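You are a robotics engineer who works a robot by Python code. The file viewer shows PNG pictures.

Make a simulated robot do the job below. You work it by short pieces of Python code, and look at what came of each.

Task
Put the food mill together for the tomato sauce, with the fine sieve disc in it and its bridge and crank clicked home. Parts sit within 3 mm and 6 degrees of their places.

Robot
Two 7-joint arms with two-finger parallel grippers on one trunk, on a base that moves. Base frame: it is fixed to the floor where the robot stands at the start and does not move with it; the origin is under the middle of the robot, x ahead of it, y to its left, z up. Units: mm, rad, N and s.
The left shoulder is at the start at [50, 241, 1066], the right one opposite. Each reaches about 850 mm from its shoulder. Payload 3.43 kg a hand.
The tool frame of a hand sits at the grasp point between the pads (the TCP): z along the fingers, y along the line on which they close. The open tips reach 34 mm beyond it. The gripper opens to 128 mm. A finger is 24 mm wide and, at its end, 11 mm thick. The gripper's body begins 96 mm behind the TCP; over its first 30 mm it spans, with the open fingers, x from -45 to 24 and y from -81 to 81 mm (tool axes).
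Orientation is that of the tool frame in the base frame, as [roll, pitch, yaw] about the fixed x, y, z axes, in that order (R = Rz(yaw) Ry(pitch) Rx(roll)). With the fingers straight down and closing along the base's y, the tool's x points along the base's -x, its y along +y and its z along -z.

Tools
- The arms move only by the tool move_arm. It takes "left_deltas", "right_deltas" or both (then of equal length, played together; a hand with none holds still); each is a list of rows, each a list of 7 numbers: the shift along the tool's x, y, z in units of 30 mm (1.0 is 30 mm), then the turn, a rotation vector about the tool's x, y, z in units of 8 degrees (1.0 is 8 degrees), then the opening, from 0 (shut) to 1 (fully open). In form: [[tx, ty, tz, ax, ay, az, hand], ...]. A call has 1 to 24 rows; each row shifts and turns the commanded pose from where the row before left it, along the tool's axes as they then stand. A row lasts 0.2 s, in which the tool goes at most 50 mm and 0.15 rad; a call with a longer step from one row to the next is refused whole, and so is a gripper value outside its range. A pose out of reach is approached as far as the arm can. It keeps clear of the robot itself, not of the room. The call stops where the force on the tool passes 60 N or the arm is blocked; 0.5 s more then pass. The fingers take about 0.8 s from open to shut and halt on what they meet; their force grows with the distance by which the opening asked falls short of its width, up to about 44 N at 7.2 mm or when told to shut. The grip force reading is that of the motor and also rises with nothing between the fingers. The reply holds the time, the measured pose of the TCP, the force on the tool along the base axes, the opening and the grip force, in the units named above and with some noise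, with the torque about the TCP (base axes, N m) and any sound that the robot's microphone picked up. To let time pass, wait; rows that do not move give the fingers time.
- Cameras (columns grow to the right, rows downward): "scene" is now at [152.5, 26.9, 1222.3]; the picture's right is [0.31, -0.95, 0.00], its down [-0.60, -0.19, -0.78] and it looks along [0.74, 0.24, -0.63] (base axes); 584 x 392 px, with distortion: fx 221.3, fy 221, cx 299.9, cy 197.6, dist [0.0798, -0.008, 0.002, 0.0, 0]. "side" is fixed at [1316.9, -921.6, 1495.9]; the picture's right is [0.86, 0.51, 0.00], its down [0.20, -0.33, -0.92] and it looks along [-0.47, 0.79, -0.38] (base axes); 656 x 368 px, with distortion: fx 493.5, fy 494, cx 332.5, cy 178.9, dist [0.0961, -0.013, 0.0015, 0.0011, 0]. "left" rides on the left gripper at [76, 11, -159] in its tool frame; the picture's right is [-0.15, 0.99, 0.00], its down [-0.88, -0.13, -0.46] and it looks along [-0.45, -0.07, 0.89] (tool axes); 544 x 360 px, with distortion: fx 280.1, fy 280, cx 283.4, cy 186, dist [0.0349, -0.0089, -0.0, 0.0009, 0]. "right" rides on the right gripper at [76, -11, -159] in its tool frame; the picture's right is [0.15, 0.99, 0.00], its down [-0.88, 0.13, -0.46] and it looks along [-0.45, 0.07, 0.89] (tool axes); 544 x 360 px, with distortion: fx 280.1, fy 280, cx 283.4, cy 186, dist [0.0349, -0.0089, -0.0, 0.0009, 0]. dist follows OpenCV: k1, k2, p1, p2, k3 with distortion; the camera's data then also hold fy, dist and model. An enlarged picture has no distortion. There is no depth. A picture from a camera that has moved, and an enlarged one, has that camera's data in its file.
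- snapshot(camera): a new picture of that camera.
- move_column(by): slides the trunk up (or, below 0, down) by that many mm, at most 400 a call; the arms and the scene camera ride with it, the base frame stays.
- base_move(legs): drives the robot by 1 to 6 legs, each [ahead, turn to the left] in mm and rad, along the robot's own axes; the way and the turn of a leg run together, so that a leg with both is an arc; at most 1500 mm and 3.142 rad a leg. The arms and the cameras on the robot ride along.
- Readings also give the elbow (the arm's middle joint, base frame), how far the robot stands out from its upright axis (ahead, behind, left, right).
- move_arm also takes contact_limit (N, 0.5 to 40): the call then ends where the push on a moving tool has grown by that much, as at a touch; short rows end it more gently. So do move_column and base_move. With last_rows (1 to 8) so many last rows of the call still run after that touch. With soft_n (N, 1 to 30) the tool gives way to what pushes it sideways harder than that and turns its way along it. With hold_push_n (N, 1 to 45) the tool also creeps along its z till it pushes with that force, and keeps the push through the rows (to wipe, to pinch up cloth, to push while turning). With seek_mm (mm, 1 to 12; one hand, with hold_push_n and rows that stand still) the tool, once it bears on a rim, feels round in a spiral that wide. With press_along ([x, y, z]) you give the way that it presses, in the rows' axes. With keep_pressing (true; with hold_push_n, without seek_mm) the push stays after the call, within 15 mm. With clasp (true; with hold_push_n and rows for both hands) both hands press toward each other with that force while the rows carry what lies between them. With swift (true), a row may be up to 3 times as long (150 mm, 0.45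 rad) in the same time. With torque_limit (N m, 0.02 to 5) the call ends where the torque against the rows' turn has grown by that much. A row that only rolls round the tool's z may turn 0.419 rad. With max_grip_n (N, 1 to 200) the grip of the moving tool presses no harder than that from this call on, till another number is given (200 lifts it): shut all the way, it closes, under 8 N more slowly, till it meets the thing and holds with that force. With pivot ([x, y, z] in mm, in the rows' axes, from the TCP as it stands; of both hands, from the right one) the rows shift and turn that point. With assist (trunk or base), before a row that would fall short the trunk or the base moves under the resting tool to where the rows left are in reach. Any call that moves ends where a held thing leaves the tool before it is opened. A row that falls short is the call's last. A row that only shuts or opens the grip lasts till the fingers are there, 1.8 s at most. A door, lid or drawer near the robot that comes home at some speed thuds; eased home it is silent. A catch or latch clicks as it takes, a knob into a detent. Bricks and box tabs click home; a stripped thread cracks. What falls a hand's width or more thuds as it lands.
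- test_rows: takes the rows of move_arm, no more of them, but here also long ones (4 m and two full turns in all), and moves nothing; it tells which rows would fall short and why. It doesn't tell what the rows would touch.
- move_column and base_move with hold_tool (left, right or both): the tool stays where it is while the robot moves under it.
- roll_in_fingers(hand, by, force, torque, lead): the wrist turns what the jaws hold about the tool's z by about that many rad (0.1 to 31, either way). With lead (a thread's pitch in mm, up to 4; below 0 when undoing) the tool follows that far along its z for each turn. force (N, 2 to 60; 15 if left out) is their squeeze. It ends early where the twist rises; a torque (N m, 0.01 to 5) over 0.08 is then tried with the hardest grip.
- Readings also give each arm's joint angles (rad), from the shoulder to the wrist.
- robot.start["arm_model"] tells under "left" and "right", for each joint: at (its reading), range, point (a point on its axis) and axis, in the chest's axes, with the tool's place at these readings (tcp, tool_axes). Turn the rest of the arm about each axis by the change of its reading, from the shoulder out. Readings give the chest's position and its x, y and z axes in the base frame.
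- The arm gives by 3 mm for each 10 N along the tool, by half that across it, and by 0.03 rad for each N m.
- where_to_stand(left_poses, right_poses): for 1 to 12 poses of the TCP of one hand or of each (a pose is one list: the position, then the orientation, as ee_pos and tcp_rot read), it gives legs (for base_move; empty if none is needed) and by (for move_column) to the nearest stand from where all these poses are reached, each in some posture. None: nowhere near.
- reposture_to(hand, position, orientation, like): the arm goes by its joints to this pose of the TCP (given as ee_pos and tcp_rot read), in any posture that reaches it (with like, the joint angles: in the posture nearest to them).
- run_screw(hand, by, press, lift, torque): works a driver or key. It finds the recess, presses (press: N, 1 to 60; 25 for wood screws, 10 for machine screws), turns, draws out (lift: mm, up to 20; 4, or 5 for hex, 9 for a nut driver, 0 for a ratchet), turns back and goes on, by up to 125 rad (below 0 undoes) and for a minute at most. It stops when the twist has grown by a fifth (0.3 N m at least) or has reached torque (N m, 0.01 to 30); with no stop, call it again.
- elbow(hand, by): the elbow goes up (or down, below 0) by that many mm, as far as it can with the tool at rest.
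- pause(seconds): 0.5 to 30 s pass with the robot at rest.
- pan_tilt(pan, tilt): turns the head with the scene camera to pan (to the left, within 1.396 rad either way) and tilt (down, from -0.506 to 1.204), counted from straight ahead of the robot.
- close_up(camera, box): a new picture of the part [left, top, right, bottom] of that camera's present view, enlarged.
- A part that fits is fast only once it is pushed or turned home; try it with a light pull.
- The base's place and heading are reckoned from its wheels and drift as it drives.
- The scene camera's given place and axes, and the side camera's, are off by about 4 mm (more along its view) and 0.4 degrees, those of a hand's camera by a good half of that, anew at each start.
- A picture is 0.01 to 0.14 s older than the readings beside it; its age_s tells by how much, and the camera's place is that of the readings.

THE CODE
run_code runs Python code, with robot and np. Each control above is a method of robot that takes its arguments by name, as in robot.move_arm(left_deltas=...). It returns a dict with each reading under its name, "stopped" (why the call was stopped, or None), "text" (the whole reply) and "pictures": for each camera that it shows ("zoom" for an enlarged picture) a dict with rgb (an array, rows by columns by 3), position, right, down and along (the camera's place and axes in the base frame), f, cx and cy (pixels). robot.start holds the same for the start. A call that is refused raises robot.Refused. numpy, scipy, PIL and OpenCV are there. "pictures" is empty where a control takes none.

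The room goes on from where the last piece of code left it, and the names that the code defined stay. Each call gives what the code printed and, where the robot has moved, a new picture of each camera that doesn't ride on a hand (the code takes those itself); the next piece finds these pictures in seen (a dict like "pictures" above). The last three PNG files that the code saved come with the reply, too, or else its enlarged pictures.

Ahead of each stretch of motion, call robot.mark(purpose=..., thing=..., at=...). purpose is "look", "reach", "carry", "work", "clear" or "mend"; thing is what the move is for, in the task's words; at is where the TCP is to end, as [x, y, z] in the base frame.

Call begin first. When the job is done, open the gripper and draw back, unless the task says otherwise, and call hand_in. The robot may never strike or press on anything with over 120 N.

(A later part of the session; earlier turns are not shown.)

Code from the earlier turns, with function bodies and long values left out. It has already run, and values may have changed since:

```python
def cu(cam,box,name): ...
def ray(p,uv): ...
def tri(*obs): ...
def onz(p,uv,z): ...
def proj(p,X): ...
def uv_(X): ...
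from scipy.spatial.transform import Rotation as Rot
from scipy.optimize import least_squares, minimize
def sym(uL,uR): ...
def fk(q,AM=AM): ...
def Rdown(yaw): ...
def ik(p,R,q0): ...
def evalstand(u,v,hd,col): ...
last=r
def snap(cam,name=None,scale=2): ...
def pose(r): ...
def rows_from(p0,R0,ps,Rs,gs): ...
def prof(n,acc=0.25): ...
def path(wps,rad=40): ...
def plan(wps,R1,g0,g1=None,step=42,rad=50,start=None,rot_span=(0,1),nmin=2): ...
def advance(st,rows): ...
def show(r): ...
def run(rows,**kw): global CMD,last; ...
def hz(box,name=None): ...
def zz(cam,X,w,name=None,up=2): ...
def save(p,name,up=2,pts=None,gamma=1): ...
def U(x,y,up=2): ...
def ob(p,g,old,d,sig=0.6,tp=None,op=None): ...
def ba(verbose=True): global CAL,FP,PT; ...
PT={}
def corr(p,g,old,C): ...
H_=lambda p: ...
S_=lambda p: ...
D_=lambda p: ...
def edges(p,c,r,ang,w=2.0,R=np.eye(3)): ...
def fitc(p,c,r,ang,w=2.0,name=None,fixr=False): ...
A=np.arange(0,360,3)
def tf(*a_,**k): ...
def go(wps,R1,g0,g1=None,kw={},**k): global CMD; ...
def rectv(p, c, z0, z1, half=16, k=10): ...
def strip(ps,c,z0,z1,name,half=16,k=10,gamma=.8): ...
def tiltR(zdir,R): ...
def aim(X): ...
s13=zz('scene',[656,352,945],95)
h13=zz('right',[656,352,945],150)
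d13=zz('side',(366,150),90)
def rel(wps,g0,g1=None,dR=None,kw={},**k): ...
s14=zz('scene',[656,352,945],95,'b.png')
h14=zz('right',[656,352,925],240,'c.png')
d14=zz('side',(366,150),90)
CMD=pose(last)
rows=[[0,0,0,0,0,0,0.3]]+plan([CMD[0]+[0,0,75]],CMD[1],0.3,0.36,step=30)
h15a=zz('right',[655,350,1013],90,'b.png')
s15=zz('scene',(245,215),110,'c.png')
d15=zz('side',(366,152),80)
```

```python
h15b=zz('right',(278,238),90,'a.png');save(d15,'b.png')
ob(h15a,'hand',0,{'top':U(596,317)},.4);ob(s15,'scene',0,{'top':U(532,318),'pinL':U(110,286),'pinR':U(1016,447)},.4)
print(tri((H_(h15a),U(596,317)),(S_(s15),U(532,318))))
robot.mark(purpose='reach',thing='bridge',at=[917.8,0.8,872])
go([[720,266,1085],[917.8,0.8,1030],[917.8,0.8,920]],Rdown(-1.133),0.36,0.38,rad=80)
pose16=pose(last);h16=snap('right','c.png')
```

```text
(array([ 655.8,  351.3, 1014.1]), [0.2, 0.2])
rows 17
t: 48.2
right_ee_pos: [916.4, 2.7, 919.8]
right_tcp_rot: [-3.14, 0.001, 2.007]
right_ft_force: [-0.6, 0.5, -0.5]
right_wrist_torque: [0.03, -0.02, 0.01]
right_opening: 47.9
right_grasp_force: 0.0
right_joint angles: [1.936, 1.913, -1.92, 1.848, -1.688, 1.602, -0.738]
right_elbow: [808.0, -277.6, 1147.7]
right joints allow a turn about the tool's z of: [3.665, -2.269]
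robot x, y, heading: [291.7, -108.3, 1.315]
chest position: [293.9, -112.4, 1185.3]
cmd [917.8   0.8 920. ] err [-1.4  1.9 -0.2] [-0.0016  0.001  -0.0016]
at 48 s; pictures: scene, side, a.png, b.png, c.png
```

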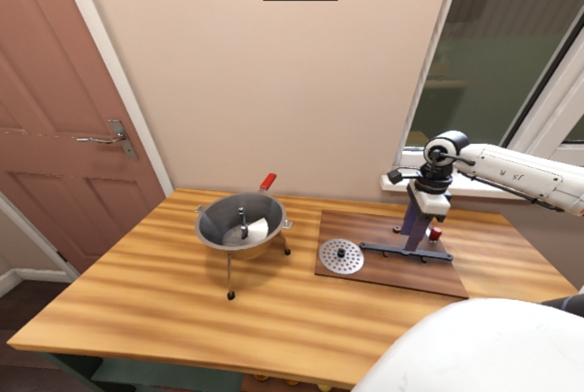

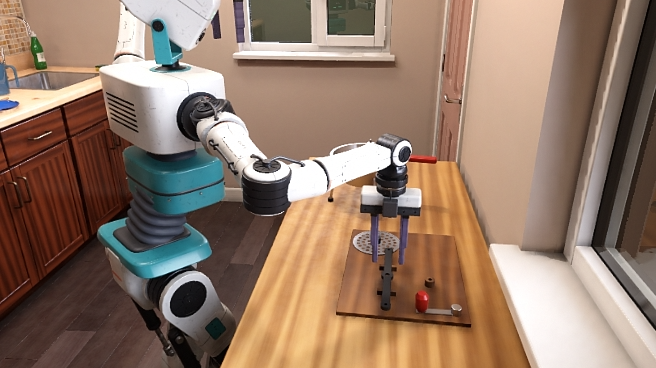

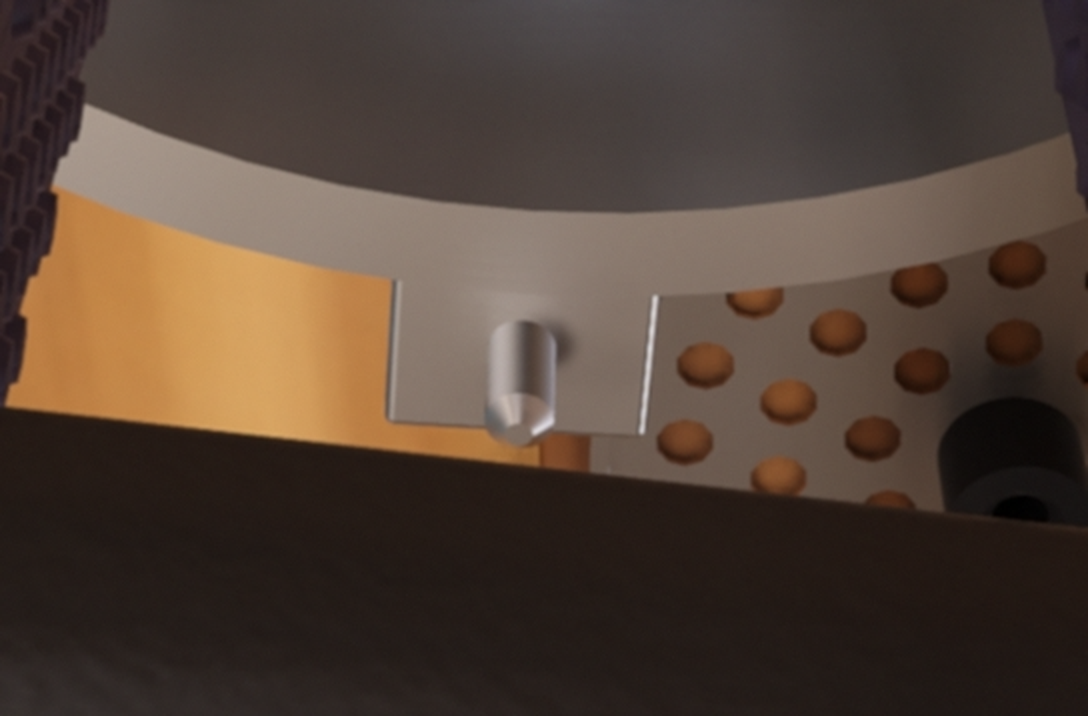

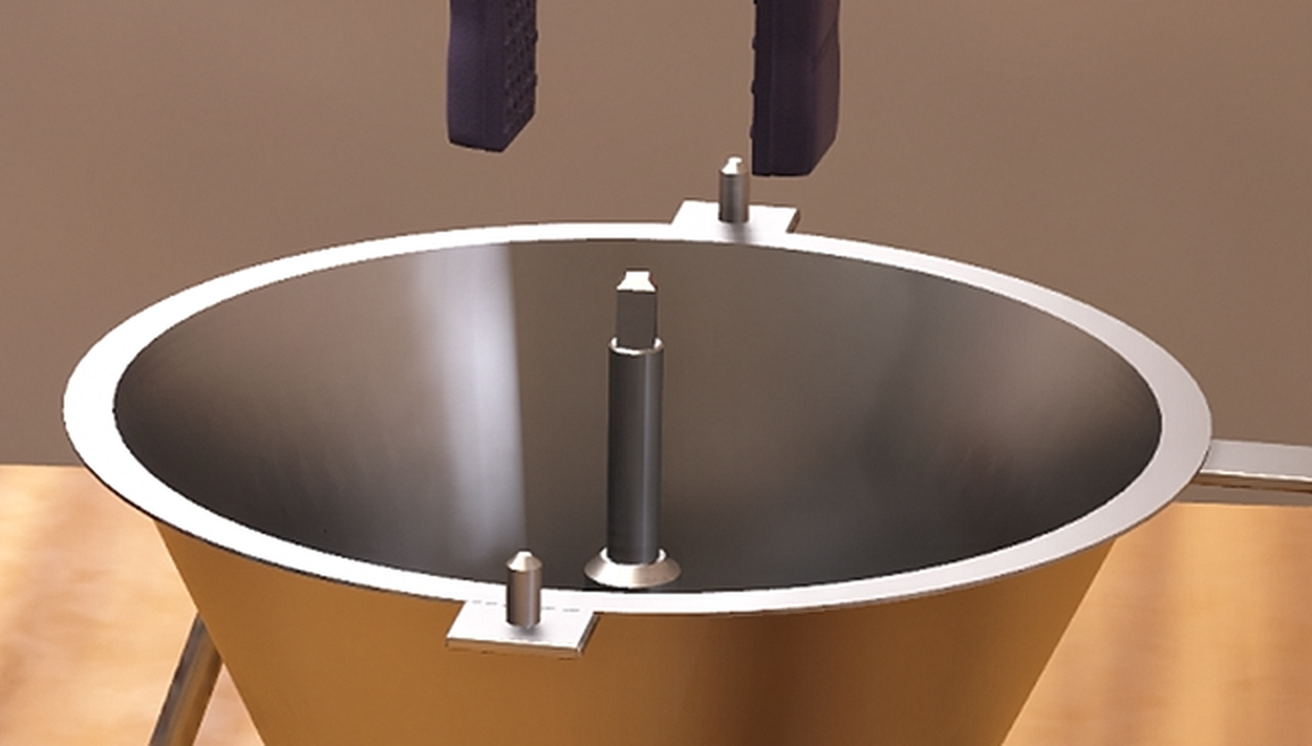

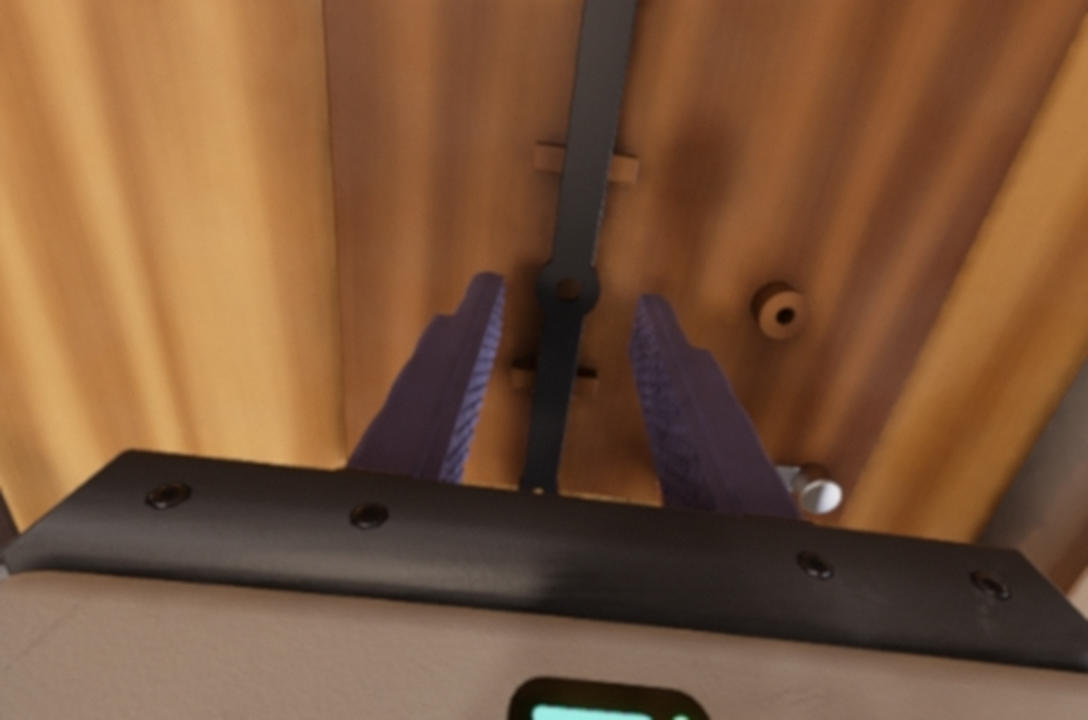

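```python
ob(h15b,'hand',0,{'pinR':U(519,433)},.5);ob(d15,'side',1,{'pinR':U(524,553),'pinL':U(734,158),'top':U(637,274)},.3)
h16a=zz('right',[917.8,.8,849],100);save(h16a,'a.png',gamma=.6)
c_=tf(H_(h16a),[917.8,.8,849],14,np.r_[-30:80:3,150:260:3],2.5);print(c_,onz(H_(h16),U(568,290),849),onz(H_(h16),U(821,496),845.5))
d=np.array([917.8,0.8])-pose16[0][:2];d2=c_[0][:2]-pose16[0][:2];print(d,d2)
dd=(d+2*d2)/3
rel([[dd[0],dd[1],-49]],0.38,0.33,step=18)
h17=zz('right',[917.8,.8,849],160);save(h17,'b.png',gamma=.6);d17=zz('side',(388,275),130,'c.png');pose17=pose(last)
print(aim(tf(H_(h17),[917.8,.8,849],14,np.r_[-30:80:3,150:260:3],2.5)[0]))
```

```text
(array([917.89,  -0.3 , 849.  ]), np.float64(14.03), 68, np.float64(0.02)) [917.6565861   -0.25699326 849.        ] [1091.5619148   -24.05271815  845.5       ]
[ 1.4 -1.9] [ 1.49 -3.  ]
rows 4
t: 49.5
right_ee_pos: [919.5, -0.2, 869.8]
right_tcp_rot: [-3.14, 0.001, 2.007]
right_ft_force: [-0.1, 0.2, 0.5]
right_wrist_torque: [0.01, 0.0, -0.02]
right_opening: 41.9
right_grasp_force: 0.0
right_joint angles: [1.911, 1.908, -2.053, 1.813, -1.717, 1.445, -0.75]
right_elbow: [806.6, -280.0, 1148.4]
right joints allow a turn about the tool's z of: [3.665, -2.269]
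robot x, y, heading: [291.7, -108.3, 1.315]
chest position: [294.0, -111.6, 1184.0]
cmd [917.9   0.1 870.8] err [ 1.6 -0.3 -1. ] [0. 0. 0.]
[ 0.66 -1.94 20.8 ]
at 49 s; pictures: scene, side, a.png, b.png, c.png
```

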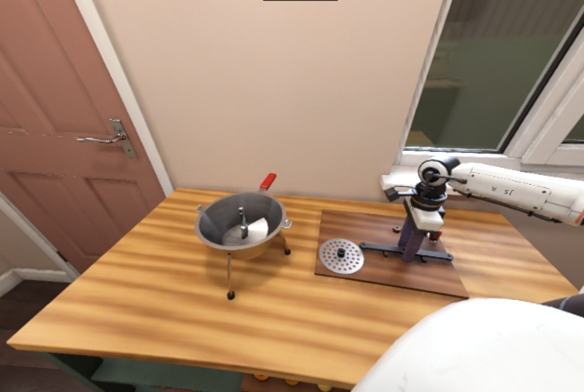

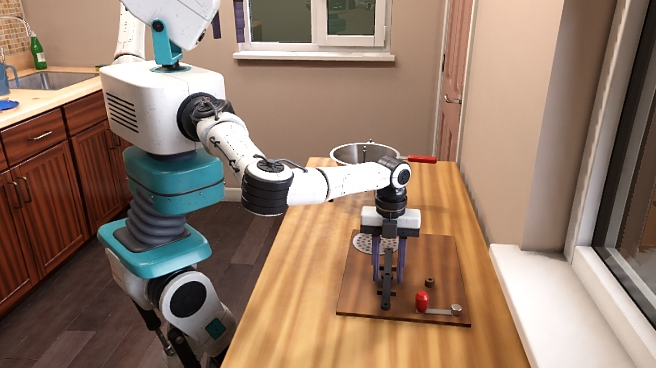

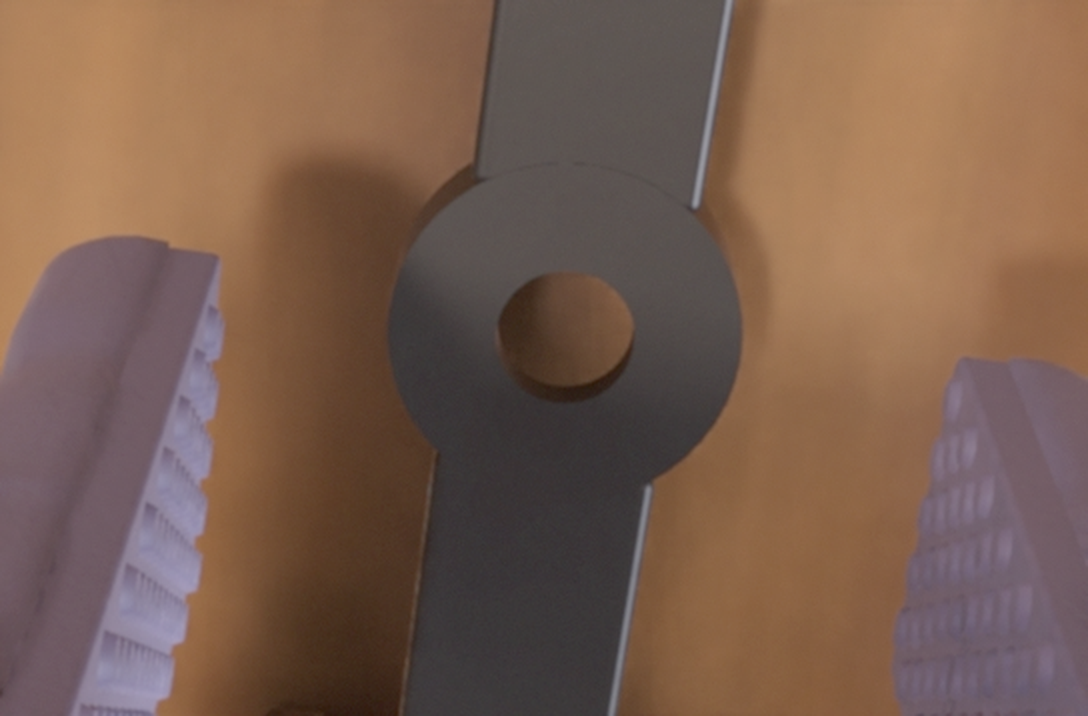

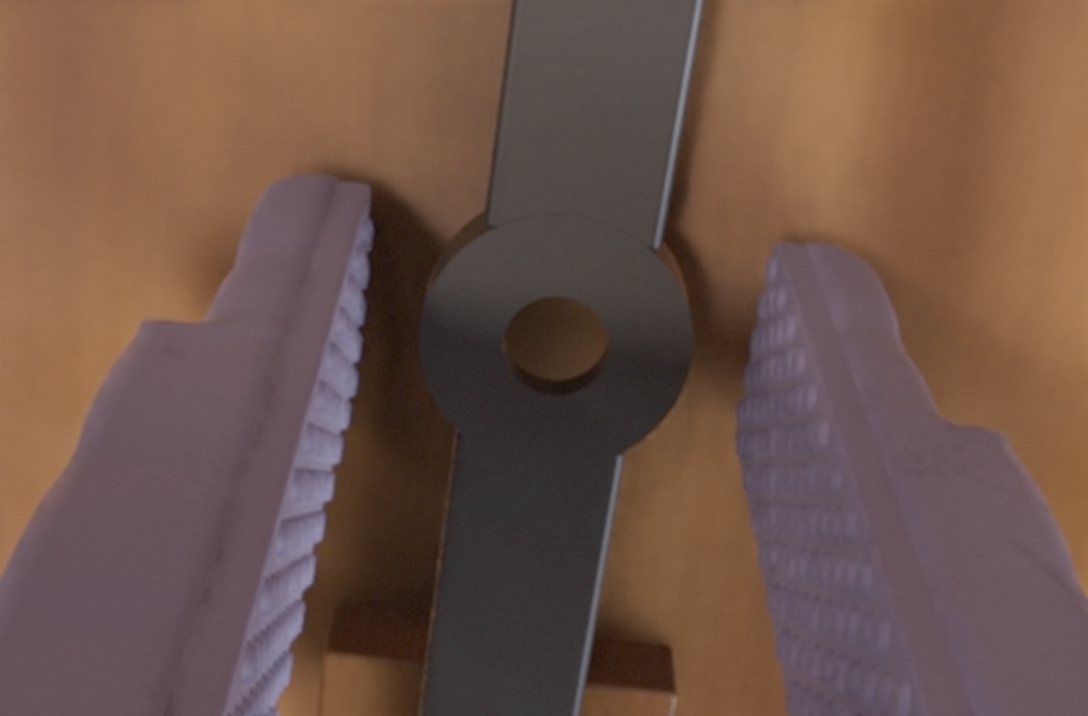

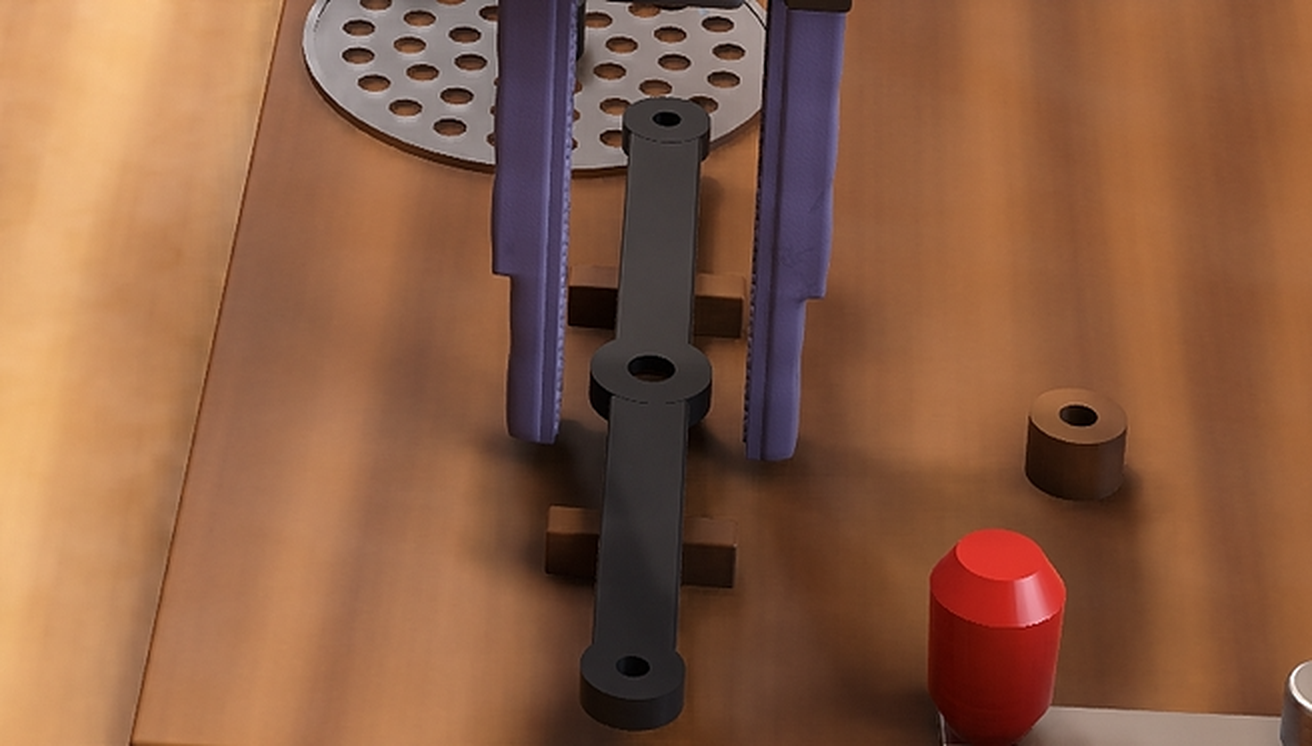

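```python
CMD=pose(last)
run([[0.01,-0.04,0,0,0,0,0.28],[0,0,0,0,0,0,0]])
assert 24<last['right_opening']<30
h18=snap('right')
ba(False);B=(PT['pinL']+PT['pinR'])/2;e=PT['pinR']-PT['pinL'];yawB=np.arctan2(e[1],e[0]);print(B,PT['top'],yawB,np.linalg.norm(e))
robot.mark(purpose='carry',thing='bridge',at=[float(B[0]),float(B[1]),1020])
p0=pose(last)[0]
go([p0+[0,0,120],[865,70,1080],[656,351.3,1078],[656,351.3,1058]],Rdown(yawB),0,rad=70,rot_span=(.15,.8))
pose19=pose(last)
h19=snap('right','a.png');s19=zz('scene',(243,207),120,'b.png');d19=zz('side',(366,150),80,'c.png')
```

```text
t: 50.5
right_ee_pos: [918.9, -0.2, 869.4]
right_tcp_rot: [-3.14, 0.001, 2.007]
right_ft_force: [0.6, -0.4, 0.4]
right_wrist_torque: [-0.01, 0.03, 0.0]
right_opening: 26.5
right_grasp_force: 43.7
right_joint angles: [1.909, 1.908, -2.053, 1.819, -1.717, 1.445, -0.747]
right_elbow: [806.6, -280.0, 1148.4]
right joints allow a turn about the tool's z of: [3.665, -2.269]
robot x, y, heading: [291.7, -108.2, 1.315]
chest position: [294.0, -111.6, 1184.0]
cmd [918.3  -0.4 869.8] err [ 0.6  0.2 -0.4] [0. 0. 0.]
[ 656.17629709  350.77049854 1001.09047624] [ 655.75804395  351.38197261 1014.24055027] -1.2284965687463787 223.66073788639673
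rows 19
t: 54.6
right_ee_pos: [654.2, 350.0, 1058.0]
right_tcp_rot: [3.139, -0.005, 1.917]
right_ft_force: [-0.4, -0.1, 0.1]
right_wrist_torque: [0.05, -0.04, -0.03]
right_opening: 26.5
right_grasp_force: 44.2
right_joint angles: [1.878, 0.642, -1.71, 1.361, -1.344, 1.662, 0.108]
right_elbow: [769.6, 70.6, 1261.0]
right joints allow a turn about the tool's z of: [2.967, -3.142]
robot x, y, heading: [291.7, -108.3, 1.315]
chest position: [294.1, -112.7, 1184.7]
cmd [ 656.   351.3 1058. ] err [-1.8 -1.3  0. ] [ 0.0056 -0.0008  0.0039]
at 55 s; pictures: scene, side, a.png, b.png, c.png
```

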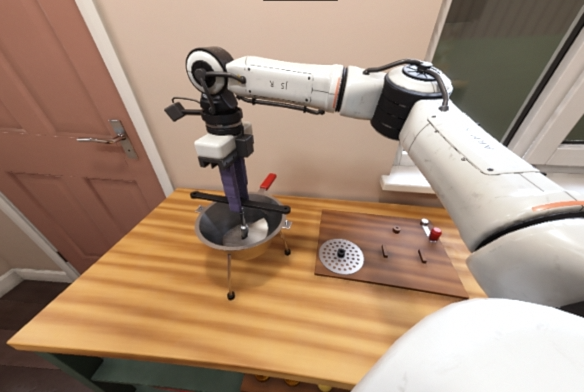

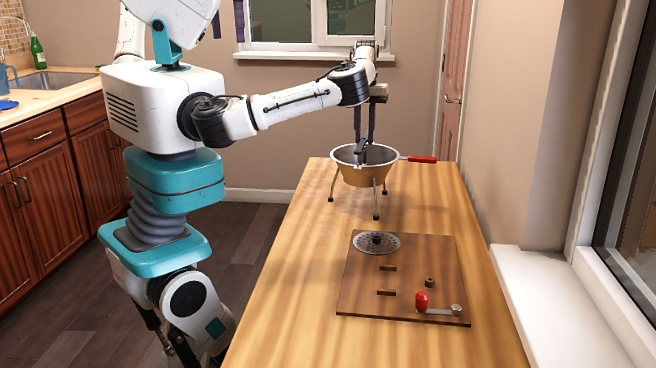

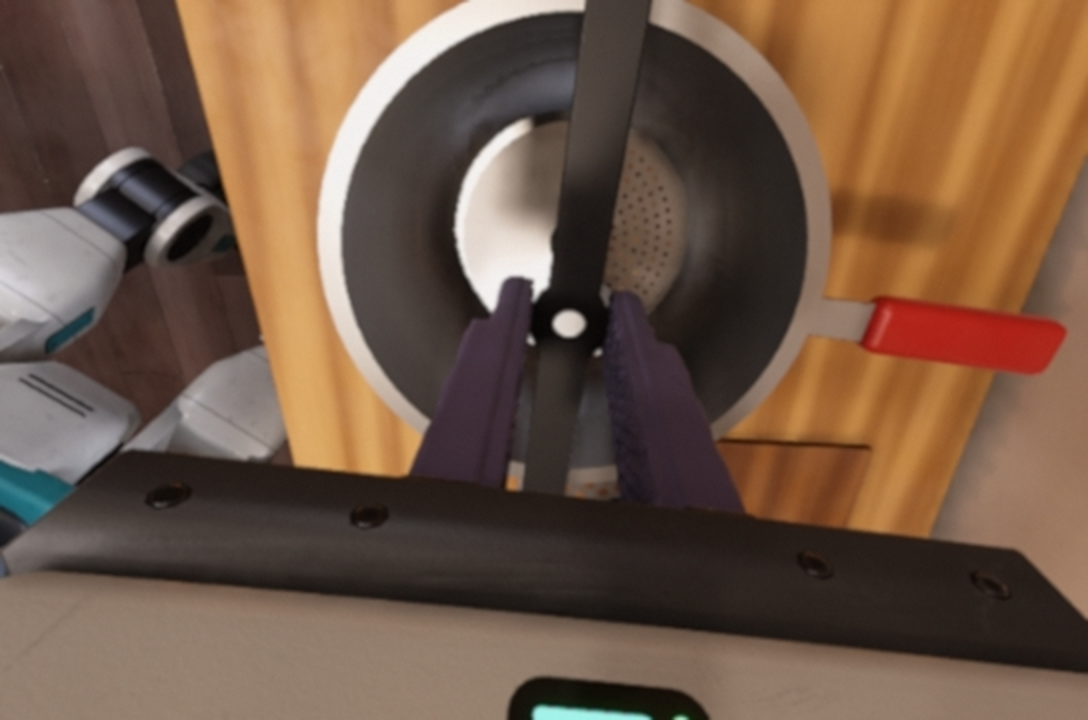

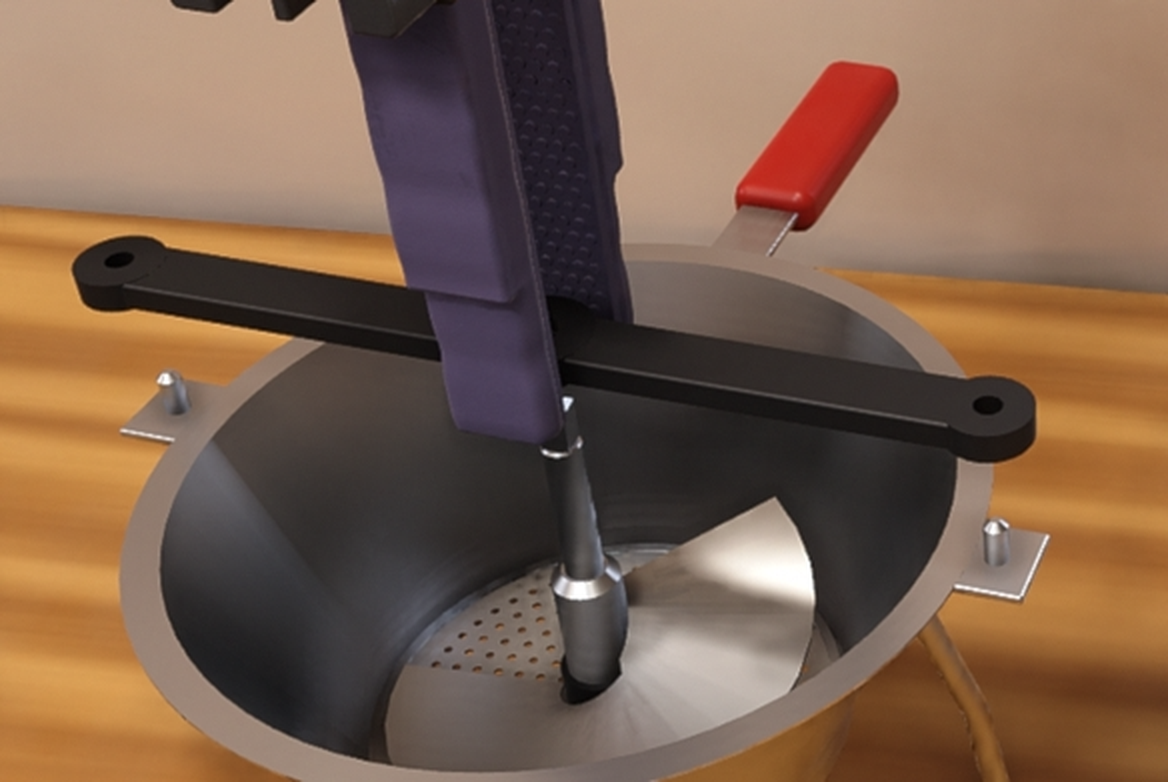

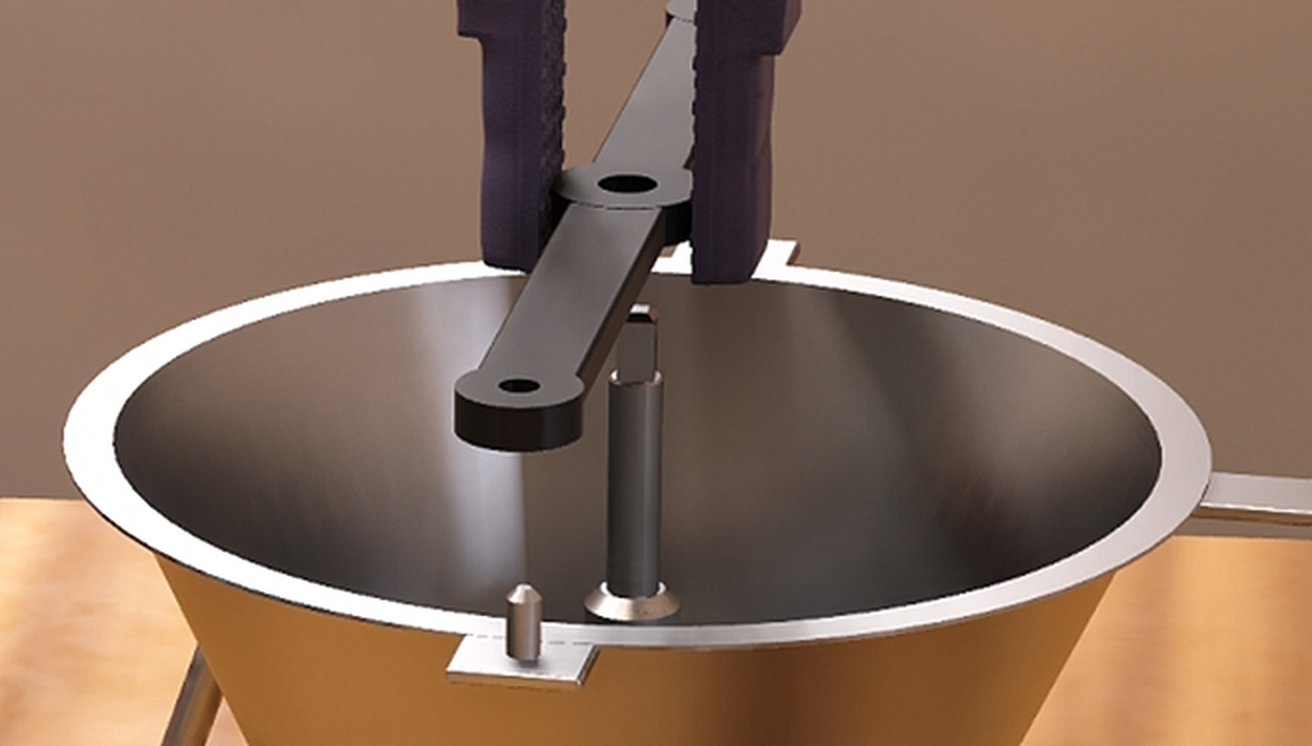

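```python
def fitbar(obs,L=111.8):
    def pts(x):
        e=np.array([np.cos(x[3]),np.sin(x[3]),x[4]]);return {'L':x[:3]-L*e,'M':x[:3],'R':x[:3]+L*e}
    def res(x):
        P_=pts(x);return np.concatenate([(proj(p,P_[n])[0]-uv)*((P_[n]-p['position'])@p['along'])/p['f'] for p,n,uv in obs])
    r=least_squares(res,[656,351,1020,-1.23,0]);print(r.x[:3].round(2),r.x[3:].round(4),r.fun.round(2));return r.x
xb=fitbar([(S_(s19),'L',U(119,260)),(S_(s19),'R',U(988.5,405)),(D_(d19),'M',U(627.5,183.5)),(D_(d19),'R',U(519,385))])
xp=fitbar([(S_(s19),'L',U(168,373)),(S_(s19),'R',U(997,522)),(D_(d15),'L',U(734,158)),(D_(d19),'R',U(524,586))])
print((xp-xb).round(4))
print(tri((S_(s19),U(988.5,405)),(D_(d19),U(519,385))),tri((S_(s19),U(997,522)),(D_(d19),U(524,586))))
print('hand',onz(H_(h19),U(568.5,324),pose19[0][2]-20.5),tf(H_(h19),[656,351.7,989],97,A,3))
```

```text
[ 653.66  350.46 1038.08] [-1.2199 -0.0069] [ 0.08  0.03 -0.07 -0.03 -0.06 -0.1   0.03  0.08]
[ 656.12  350.81 1001.12] [-1.229  -0.0017] [ 0.01 -0.09 -0.05 -0.13 -0.06  0.07 -0.07  0.1 ]
[  2.4601   0.3486 -36.9565  -0.009    0.0052]
(array([ 692.1,  245.4, 1037.4]), [0.0, 0.0]) (array([ 693.6,  245.5, 1000.9]), [0.1, 0.1])
hand [ 652.26362593  350.70818813 1037.5       ] (array([655.28, 350.67, 989.  ]), np.float64(96.89), 94, np.float64(0.07))
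at 55 s; pictures: none, as the robot has not moved
```

```python
rel([[2.55,0.35,-7],[2.55,0.35,-23]],0,dR=[-.0047,-.0012,-.009],step=4,rad=3,rot_span=(0,.5),kw=dict(contact_limit=4))
pose20=pose(last)
h20=zz('right',(284,165),120,'a.png');s20=zz('scene',(243,207),120,'b.png');d20=zz('side',(366,150),80,'c.png')
```

```text
rows 8
t: 56.5
right_ee_pos: [656.5, 348.9, 1035.6]
right_tcp_rot: [3.138, 0.004, 1.909]
right_ft_force: [-0.4, -1.0, -0.4]
right_wrist_torque: [-0.02, -0.02, -0.03]
right_opening: 26.5
right_grasp_force: 43.7
right_joint angles: [1.841, 0.649, -1.724, 1.375, -1.367, 1.628, 0.117]
right_elbow: [770.7, 72.9, 1250.5]
right joints allow a turn about the tool's z of: [3.142, -3.142]
robot x, y, heading: [291.7, -108.2, 1.315]
chest position: [294.1, -112.7, 1184.7]
cmd [ 656.8  350.4 1035. ] err [-0.2 -1.5  0.6] [-0.0035 -0.0027  0.001 ]
at 56 s; pictures: scene, side, a.png, b.png, c.png
```

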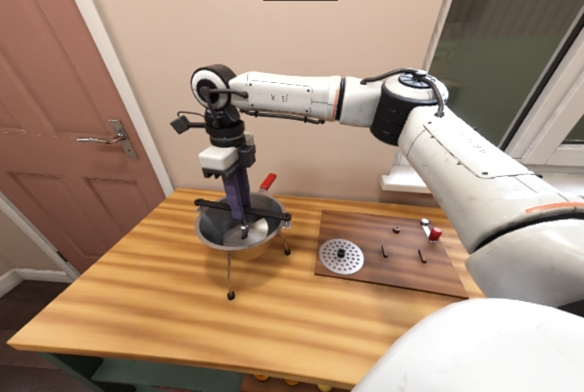

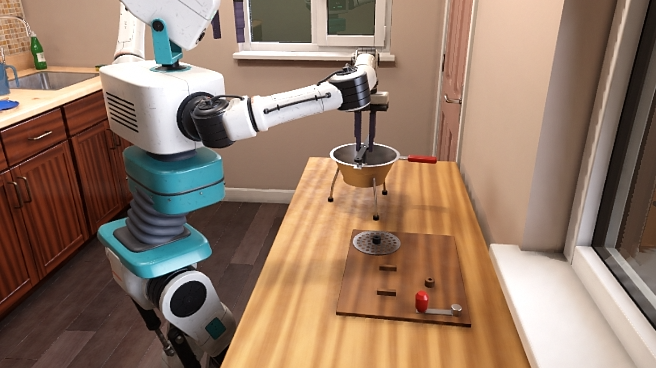

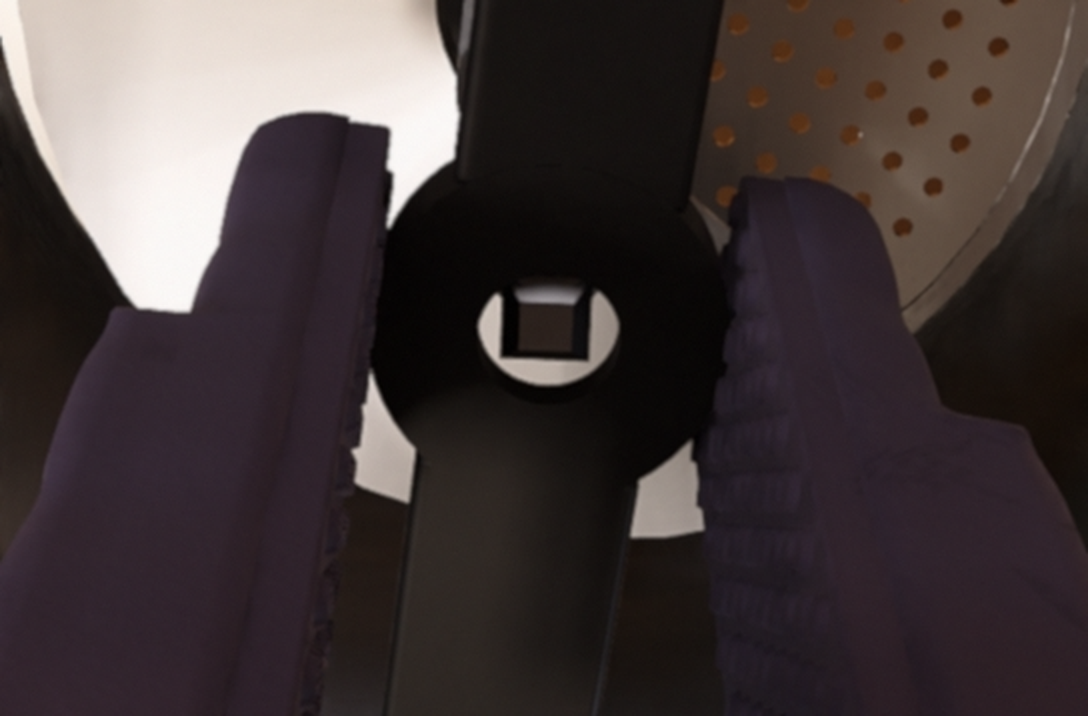

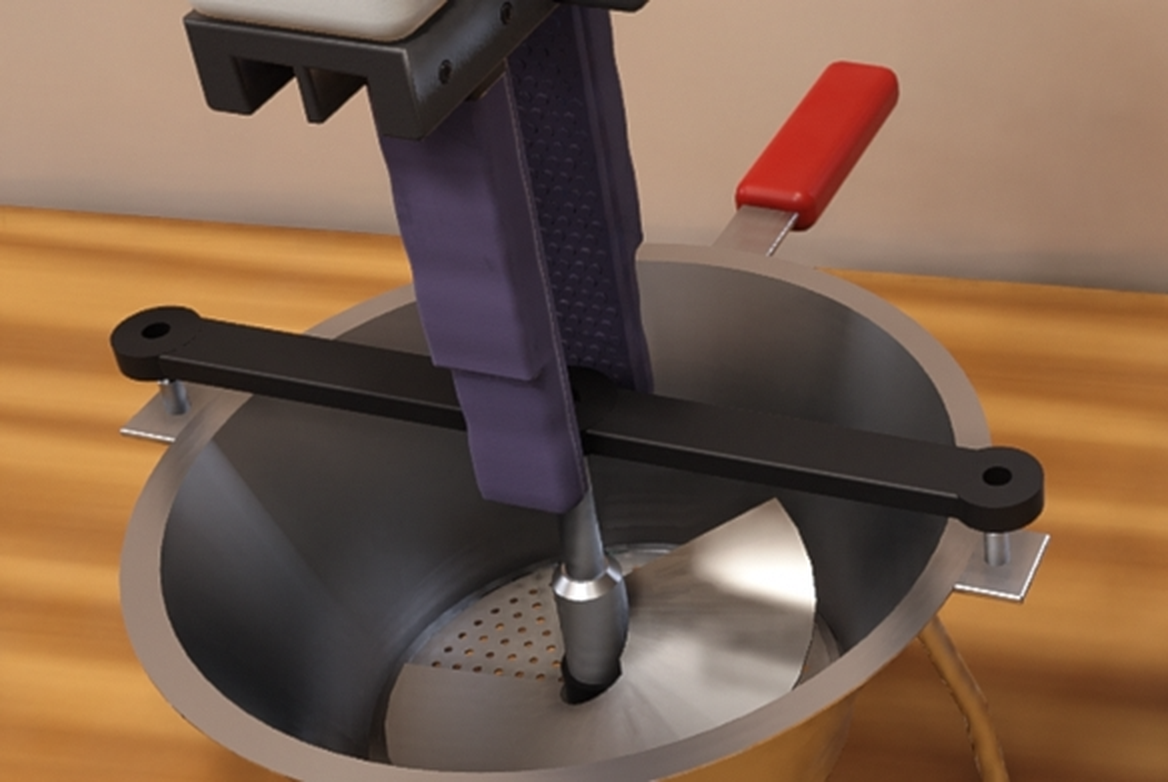

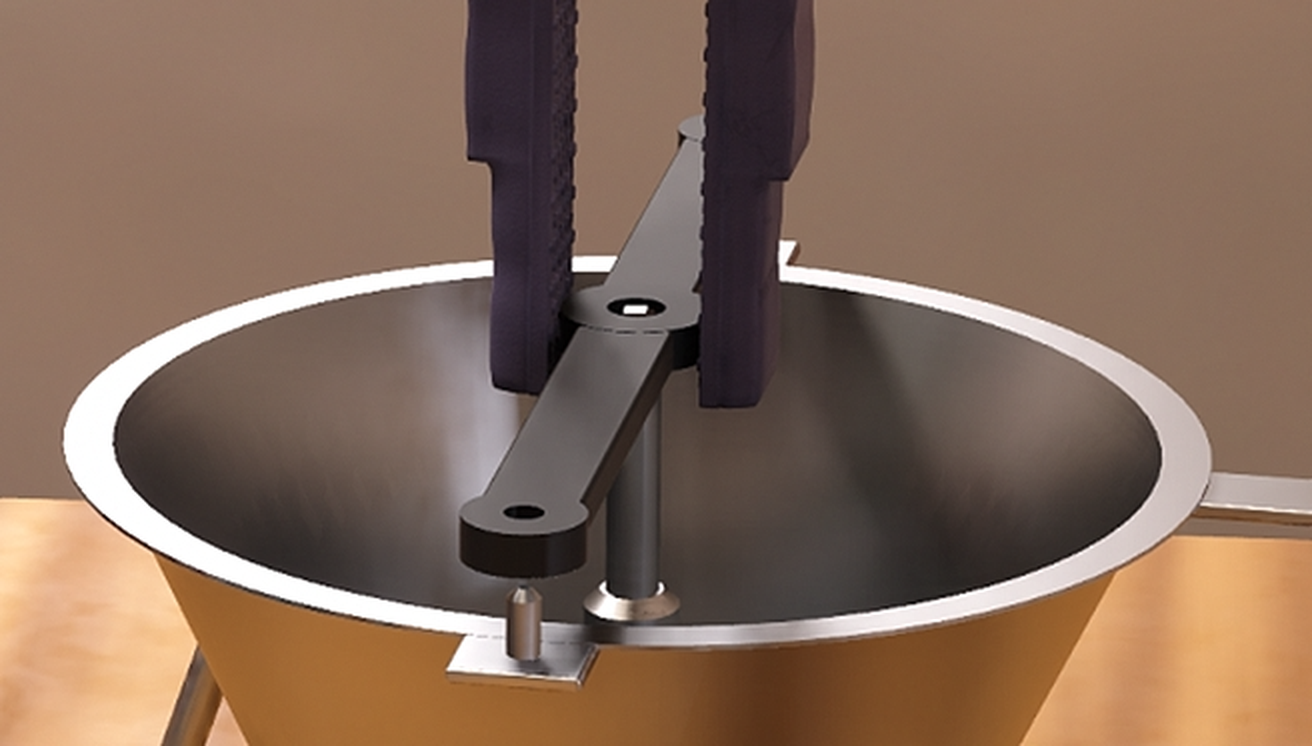

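```python
xb=fitbar([(S_(s20),'L',U(155.5,330.5)),(S_(s20),'R',U(997,476.5)),(D_(d20),'M',U(636,307)),(D_(d20),'R',U(524,512.5))])
xp=fitbar([(S_(s20),'L',U(168,373)),(S_(s20),'R',U(997,522)),(D_(d15),'L',U(734,158)),(D_(d20),'R',U(524,586))])
print((xp-xb).round(4))
print('pin base',tri((S_(s20),U(997,556)),(D_(d20),U(524,655))))
```

```text
[ 656.18  350.41 1014.84] [-1.228  -0.0009] [ 0.05  0.11  0.03  0.21  0.08 -0.21  0.1  -0.06]
[ 656.08  350.89 1001.11] [-1.2289 -0.0017] [ 0.01 -0.07 -0.05 -0.11 -0.05  0.06 -0.06  0.09]
[ -0.0974   0.4793 -13.735   -0.0009  -0.0008]
pin base (array([694. , 246.1, 988.6]), [0.5, 0.5])
at 56 s; pictures: none, as the robot has not moved
```

```python
rel([[-0.1,0.45,-2],[-0.1,0.45,-18]],0,step=2.5,rad=1,kw=dict(contact_limit=6))
s21=zz('scene',(243,207),120,'b.png');d21=zz('side',(366,150),80,'c.png')
```

```text
rows 10
t: 58.6
right_ee_pos: [657.0, 350.6, 1018.9]
right_tcp_rot: [3.14, 0.002, 1.909]
right_ft_force: [-0.5, -0.5, 1.8]
right_wrist_torque: [-0.06, 0.05, -0.03]
right_opening: 26.5
right_grasp_force: 43.9
right_joint angles: [1.812, 0.654, -1.731, 1.382, -1.382, 1.597, 0.12]
right_elbow: [769.8, 75.3, 1244.4]
right joints allow a turn about the tool's z of: [2.967, -3.142]
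robot x, y, heading: [291.7, -108.3, 1.315]
chest position: [294.0, -112.8, 1184.7]
cmd [ 656.4  349.3 1017.6] err [0.6 1.3 1.3] [ 0.0012  0.0026 -0.    ]
at 59 s; pictures: scene, side, b.png, c.png
```

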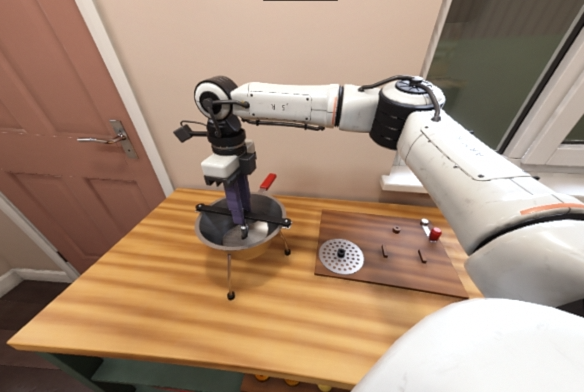

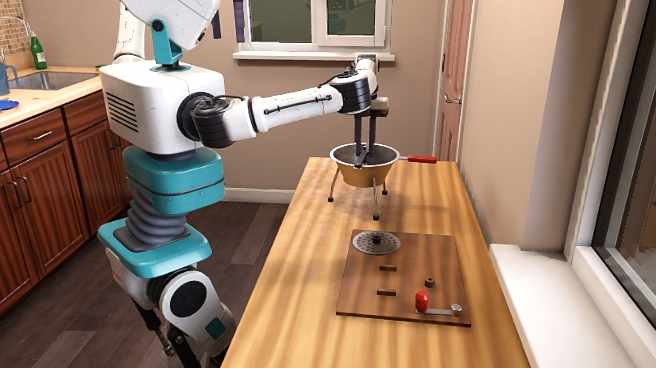

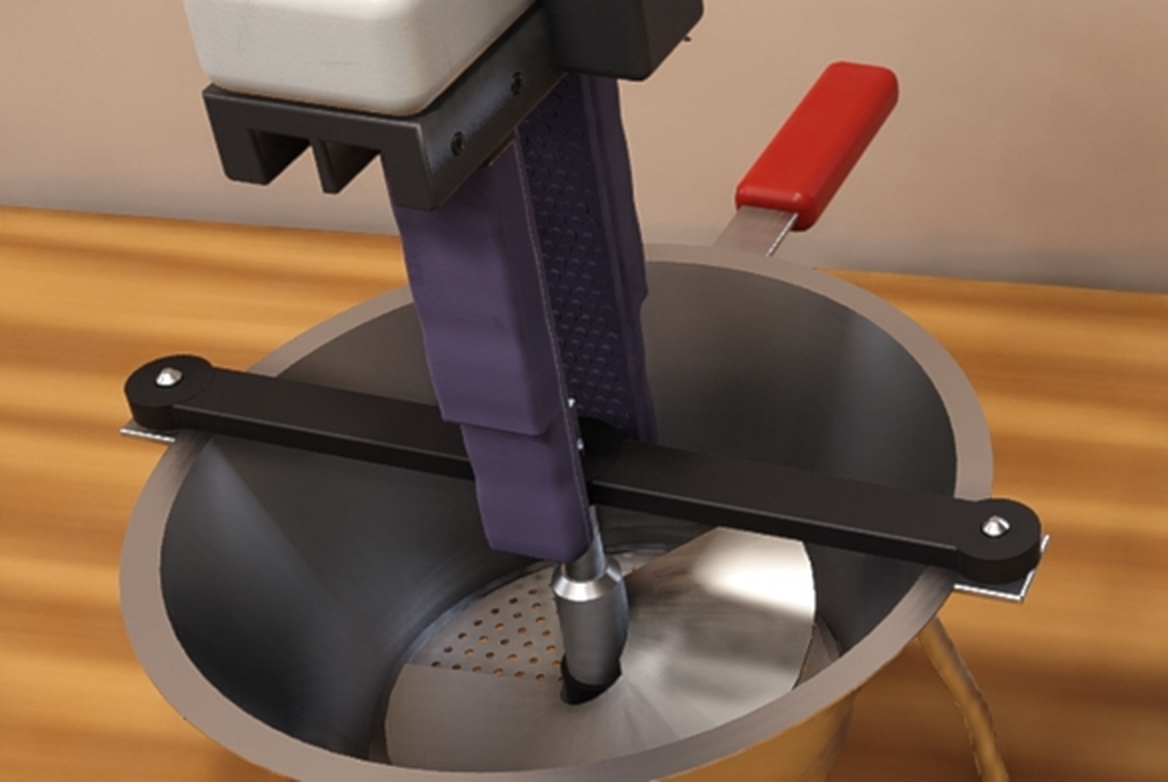

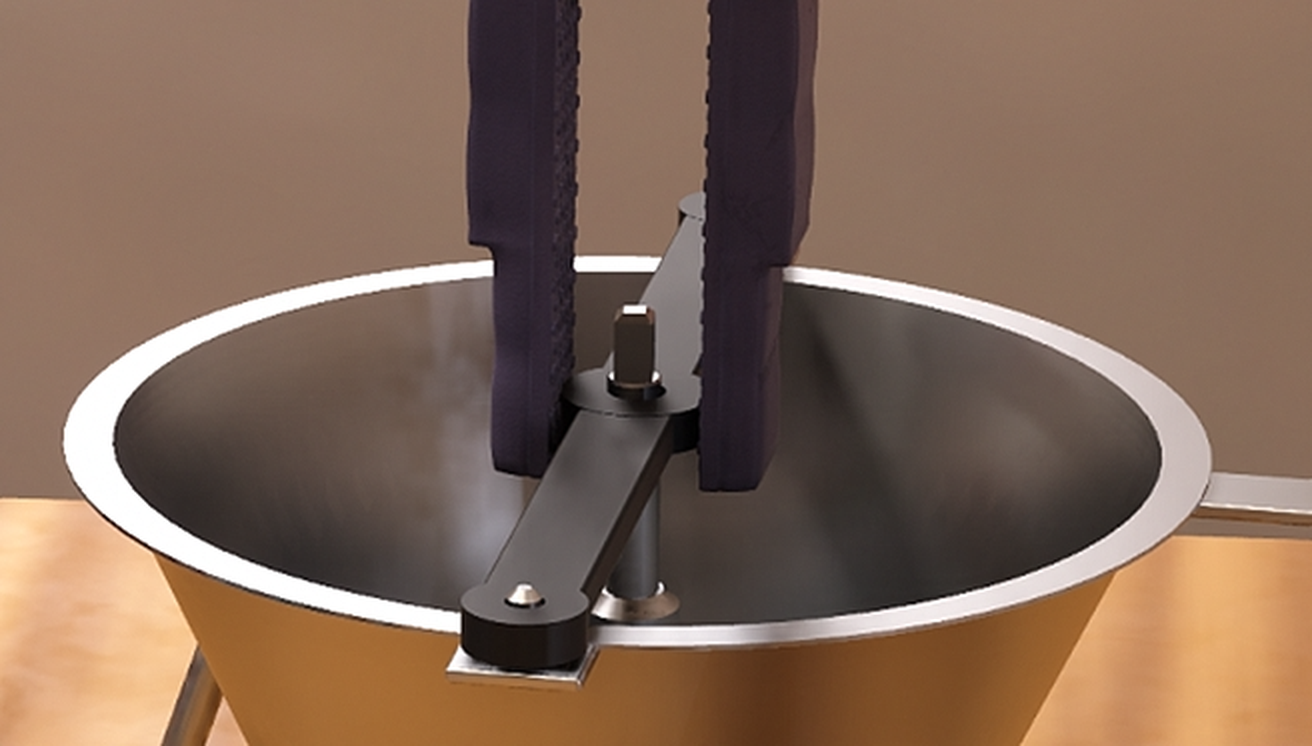

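```python
robot.mark(purpose='work',thing='bridge',at=[656.5,350.5,1018])
last=robot.move_arm(right_deltas=[[0,0,0.04,0,0,0,0]]*6+[[0,0,0,0,0,0,0]]*2,contact_limit=30);print(last['text'])
d22=zz('side',(366,150),80,'c.png')
```

```text
t: 60.4
left_ee_pos: [170.6, 311.2, 1328.3]
left_tcp_rot: [-3.14, 0.003, -1.827]
left_ft_force: [1.5, -0.4, 0.4]
left_mean force: [0.14, 0.26, -0.14]
left_wrist_torque: [-0.02, 0.0, -0.04]
left_opening: 128.1
left_grasp_force: 0.0
left_joint angles: [-0.431, 2.56, 1.101, 1.353, 2.424, -1.995, 0.735]
left_elbow: [-46.7, 152.3, 1426.9]
right_ee_pos: [656.5, 350.3, 1016.3]
right_tcp_rot: [3.138, 0.0, 1.908]
right_ft_force: [4.5, 0.9, 13.3]
right_mean force: [3.56, 0.68, 13.19]
right_wrist_torque: [-0.14, 0.09, 0.03]
right_opening: 26.5
right_grasp_force: 43.8
right_joint angles: [1.808, 0.654, -1.73, 1.384, -1.386, 1.595, 0.12]
right_elbow: [770.0, 74.7, 1242.8]
right joints allow a turn about the tool's z of: [2.967, -3.142]
trunk travel left (down, up): [-356.0, 45.0]
robot x, y, heading: [291.8, -108.2, 1.315]
stands out: [620.0, 280.0, 470.0, 481.0]
chest position: [293.8, -113.3, 1185.5]
chest axes: [[0.2549, 0.967, 0.001], [-0.967, 0.2549, -0.0001], [-0.0004, -0.0009, 1.0]]
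head pan, tilt: [-0.719, 0.62]
heard: snap
at 60 s; pictures: scene, side, c.png
```

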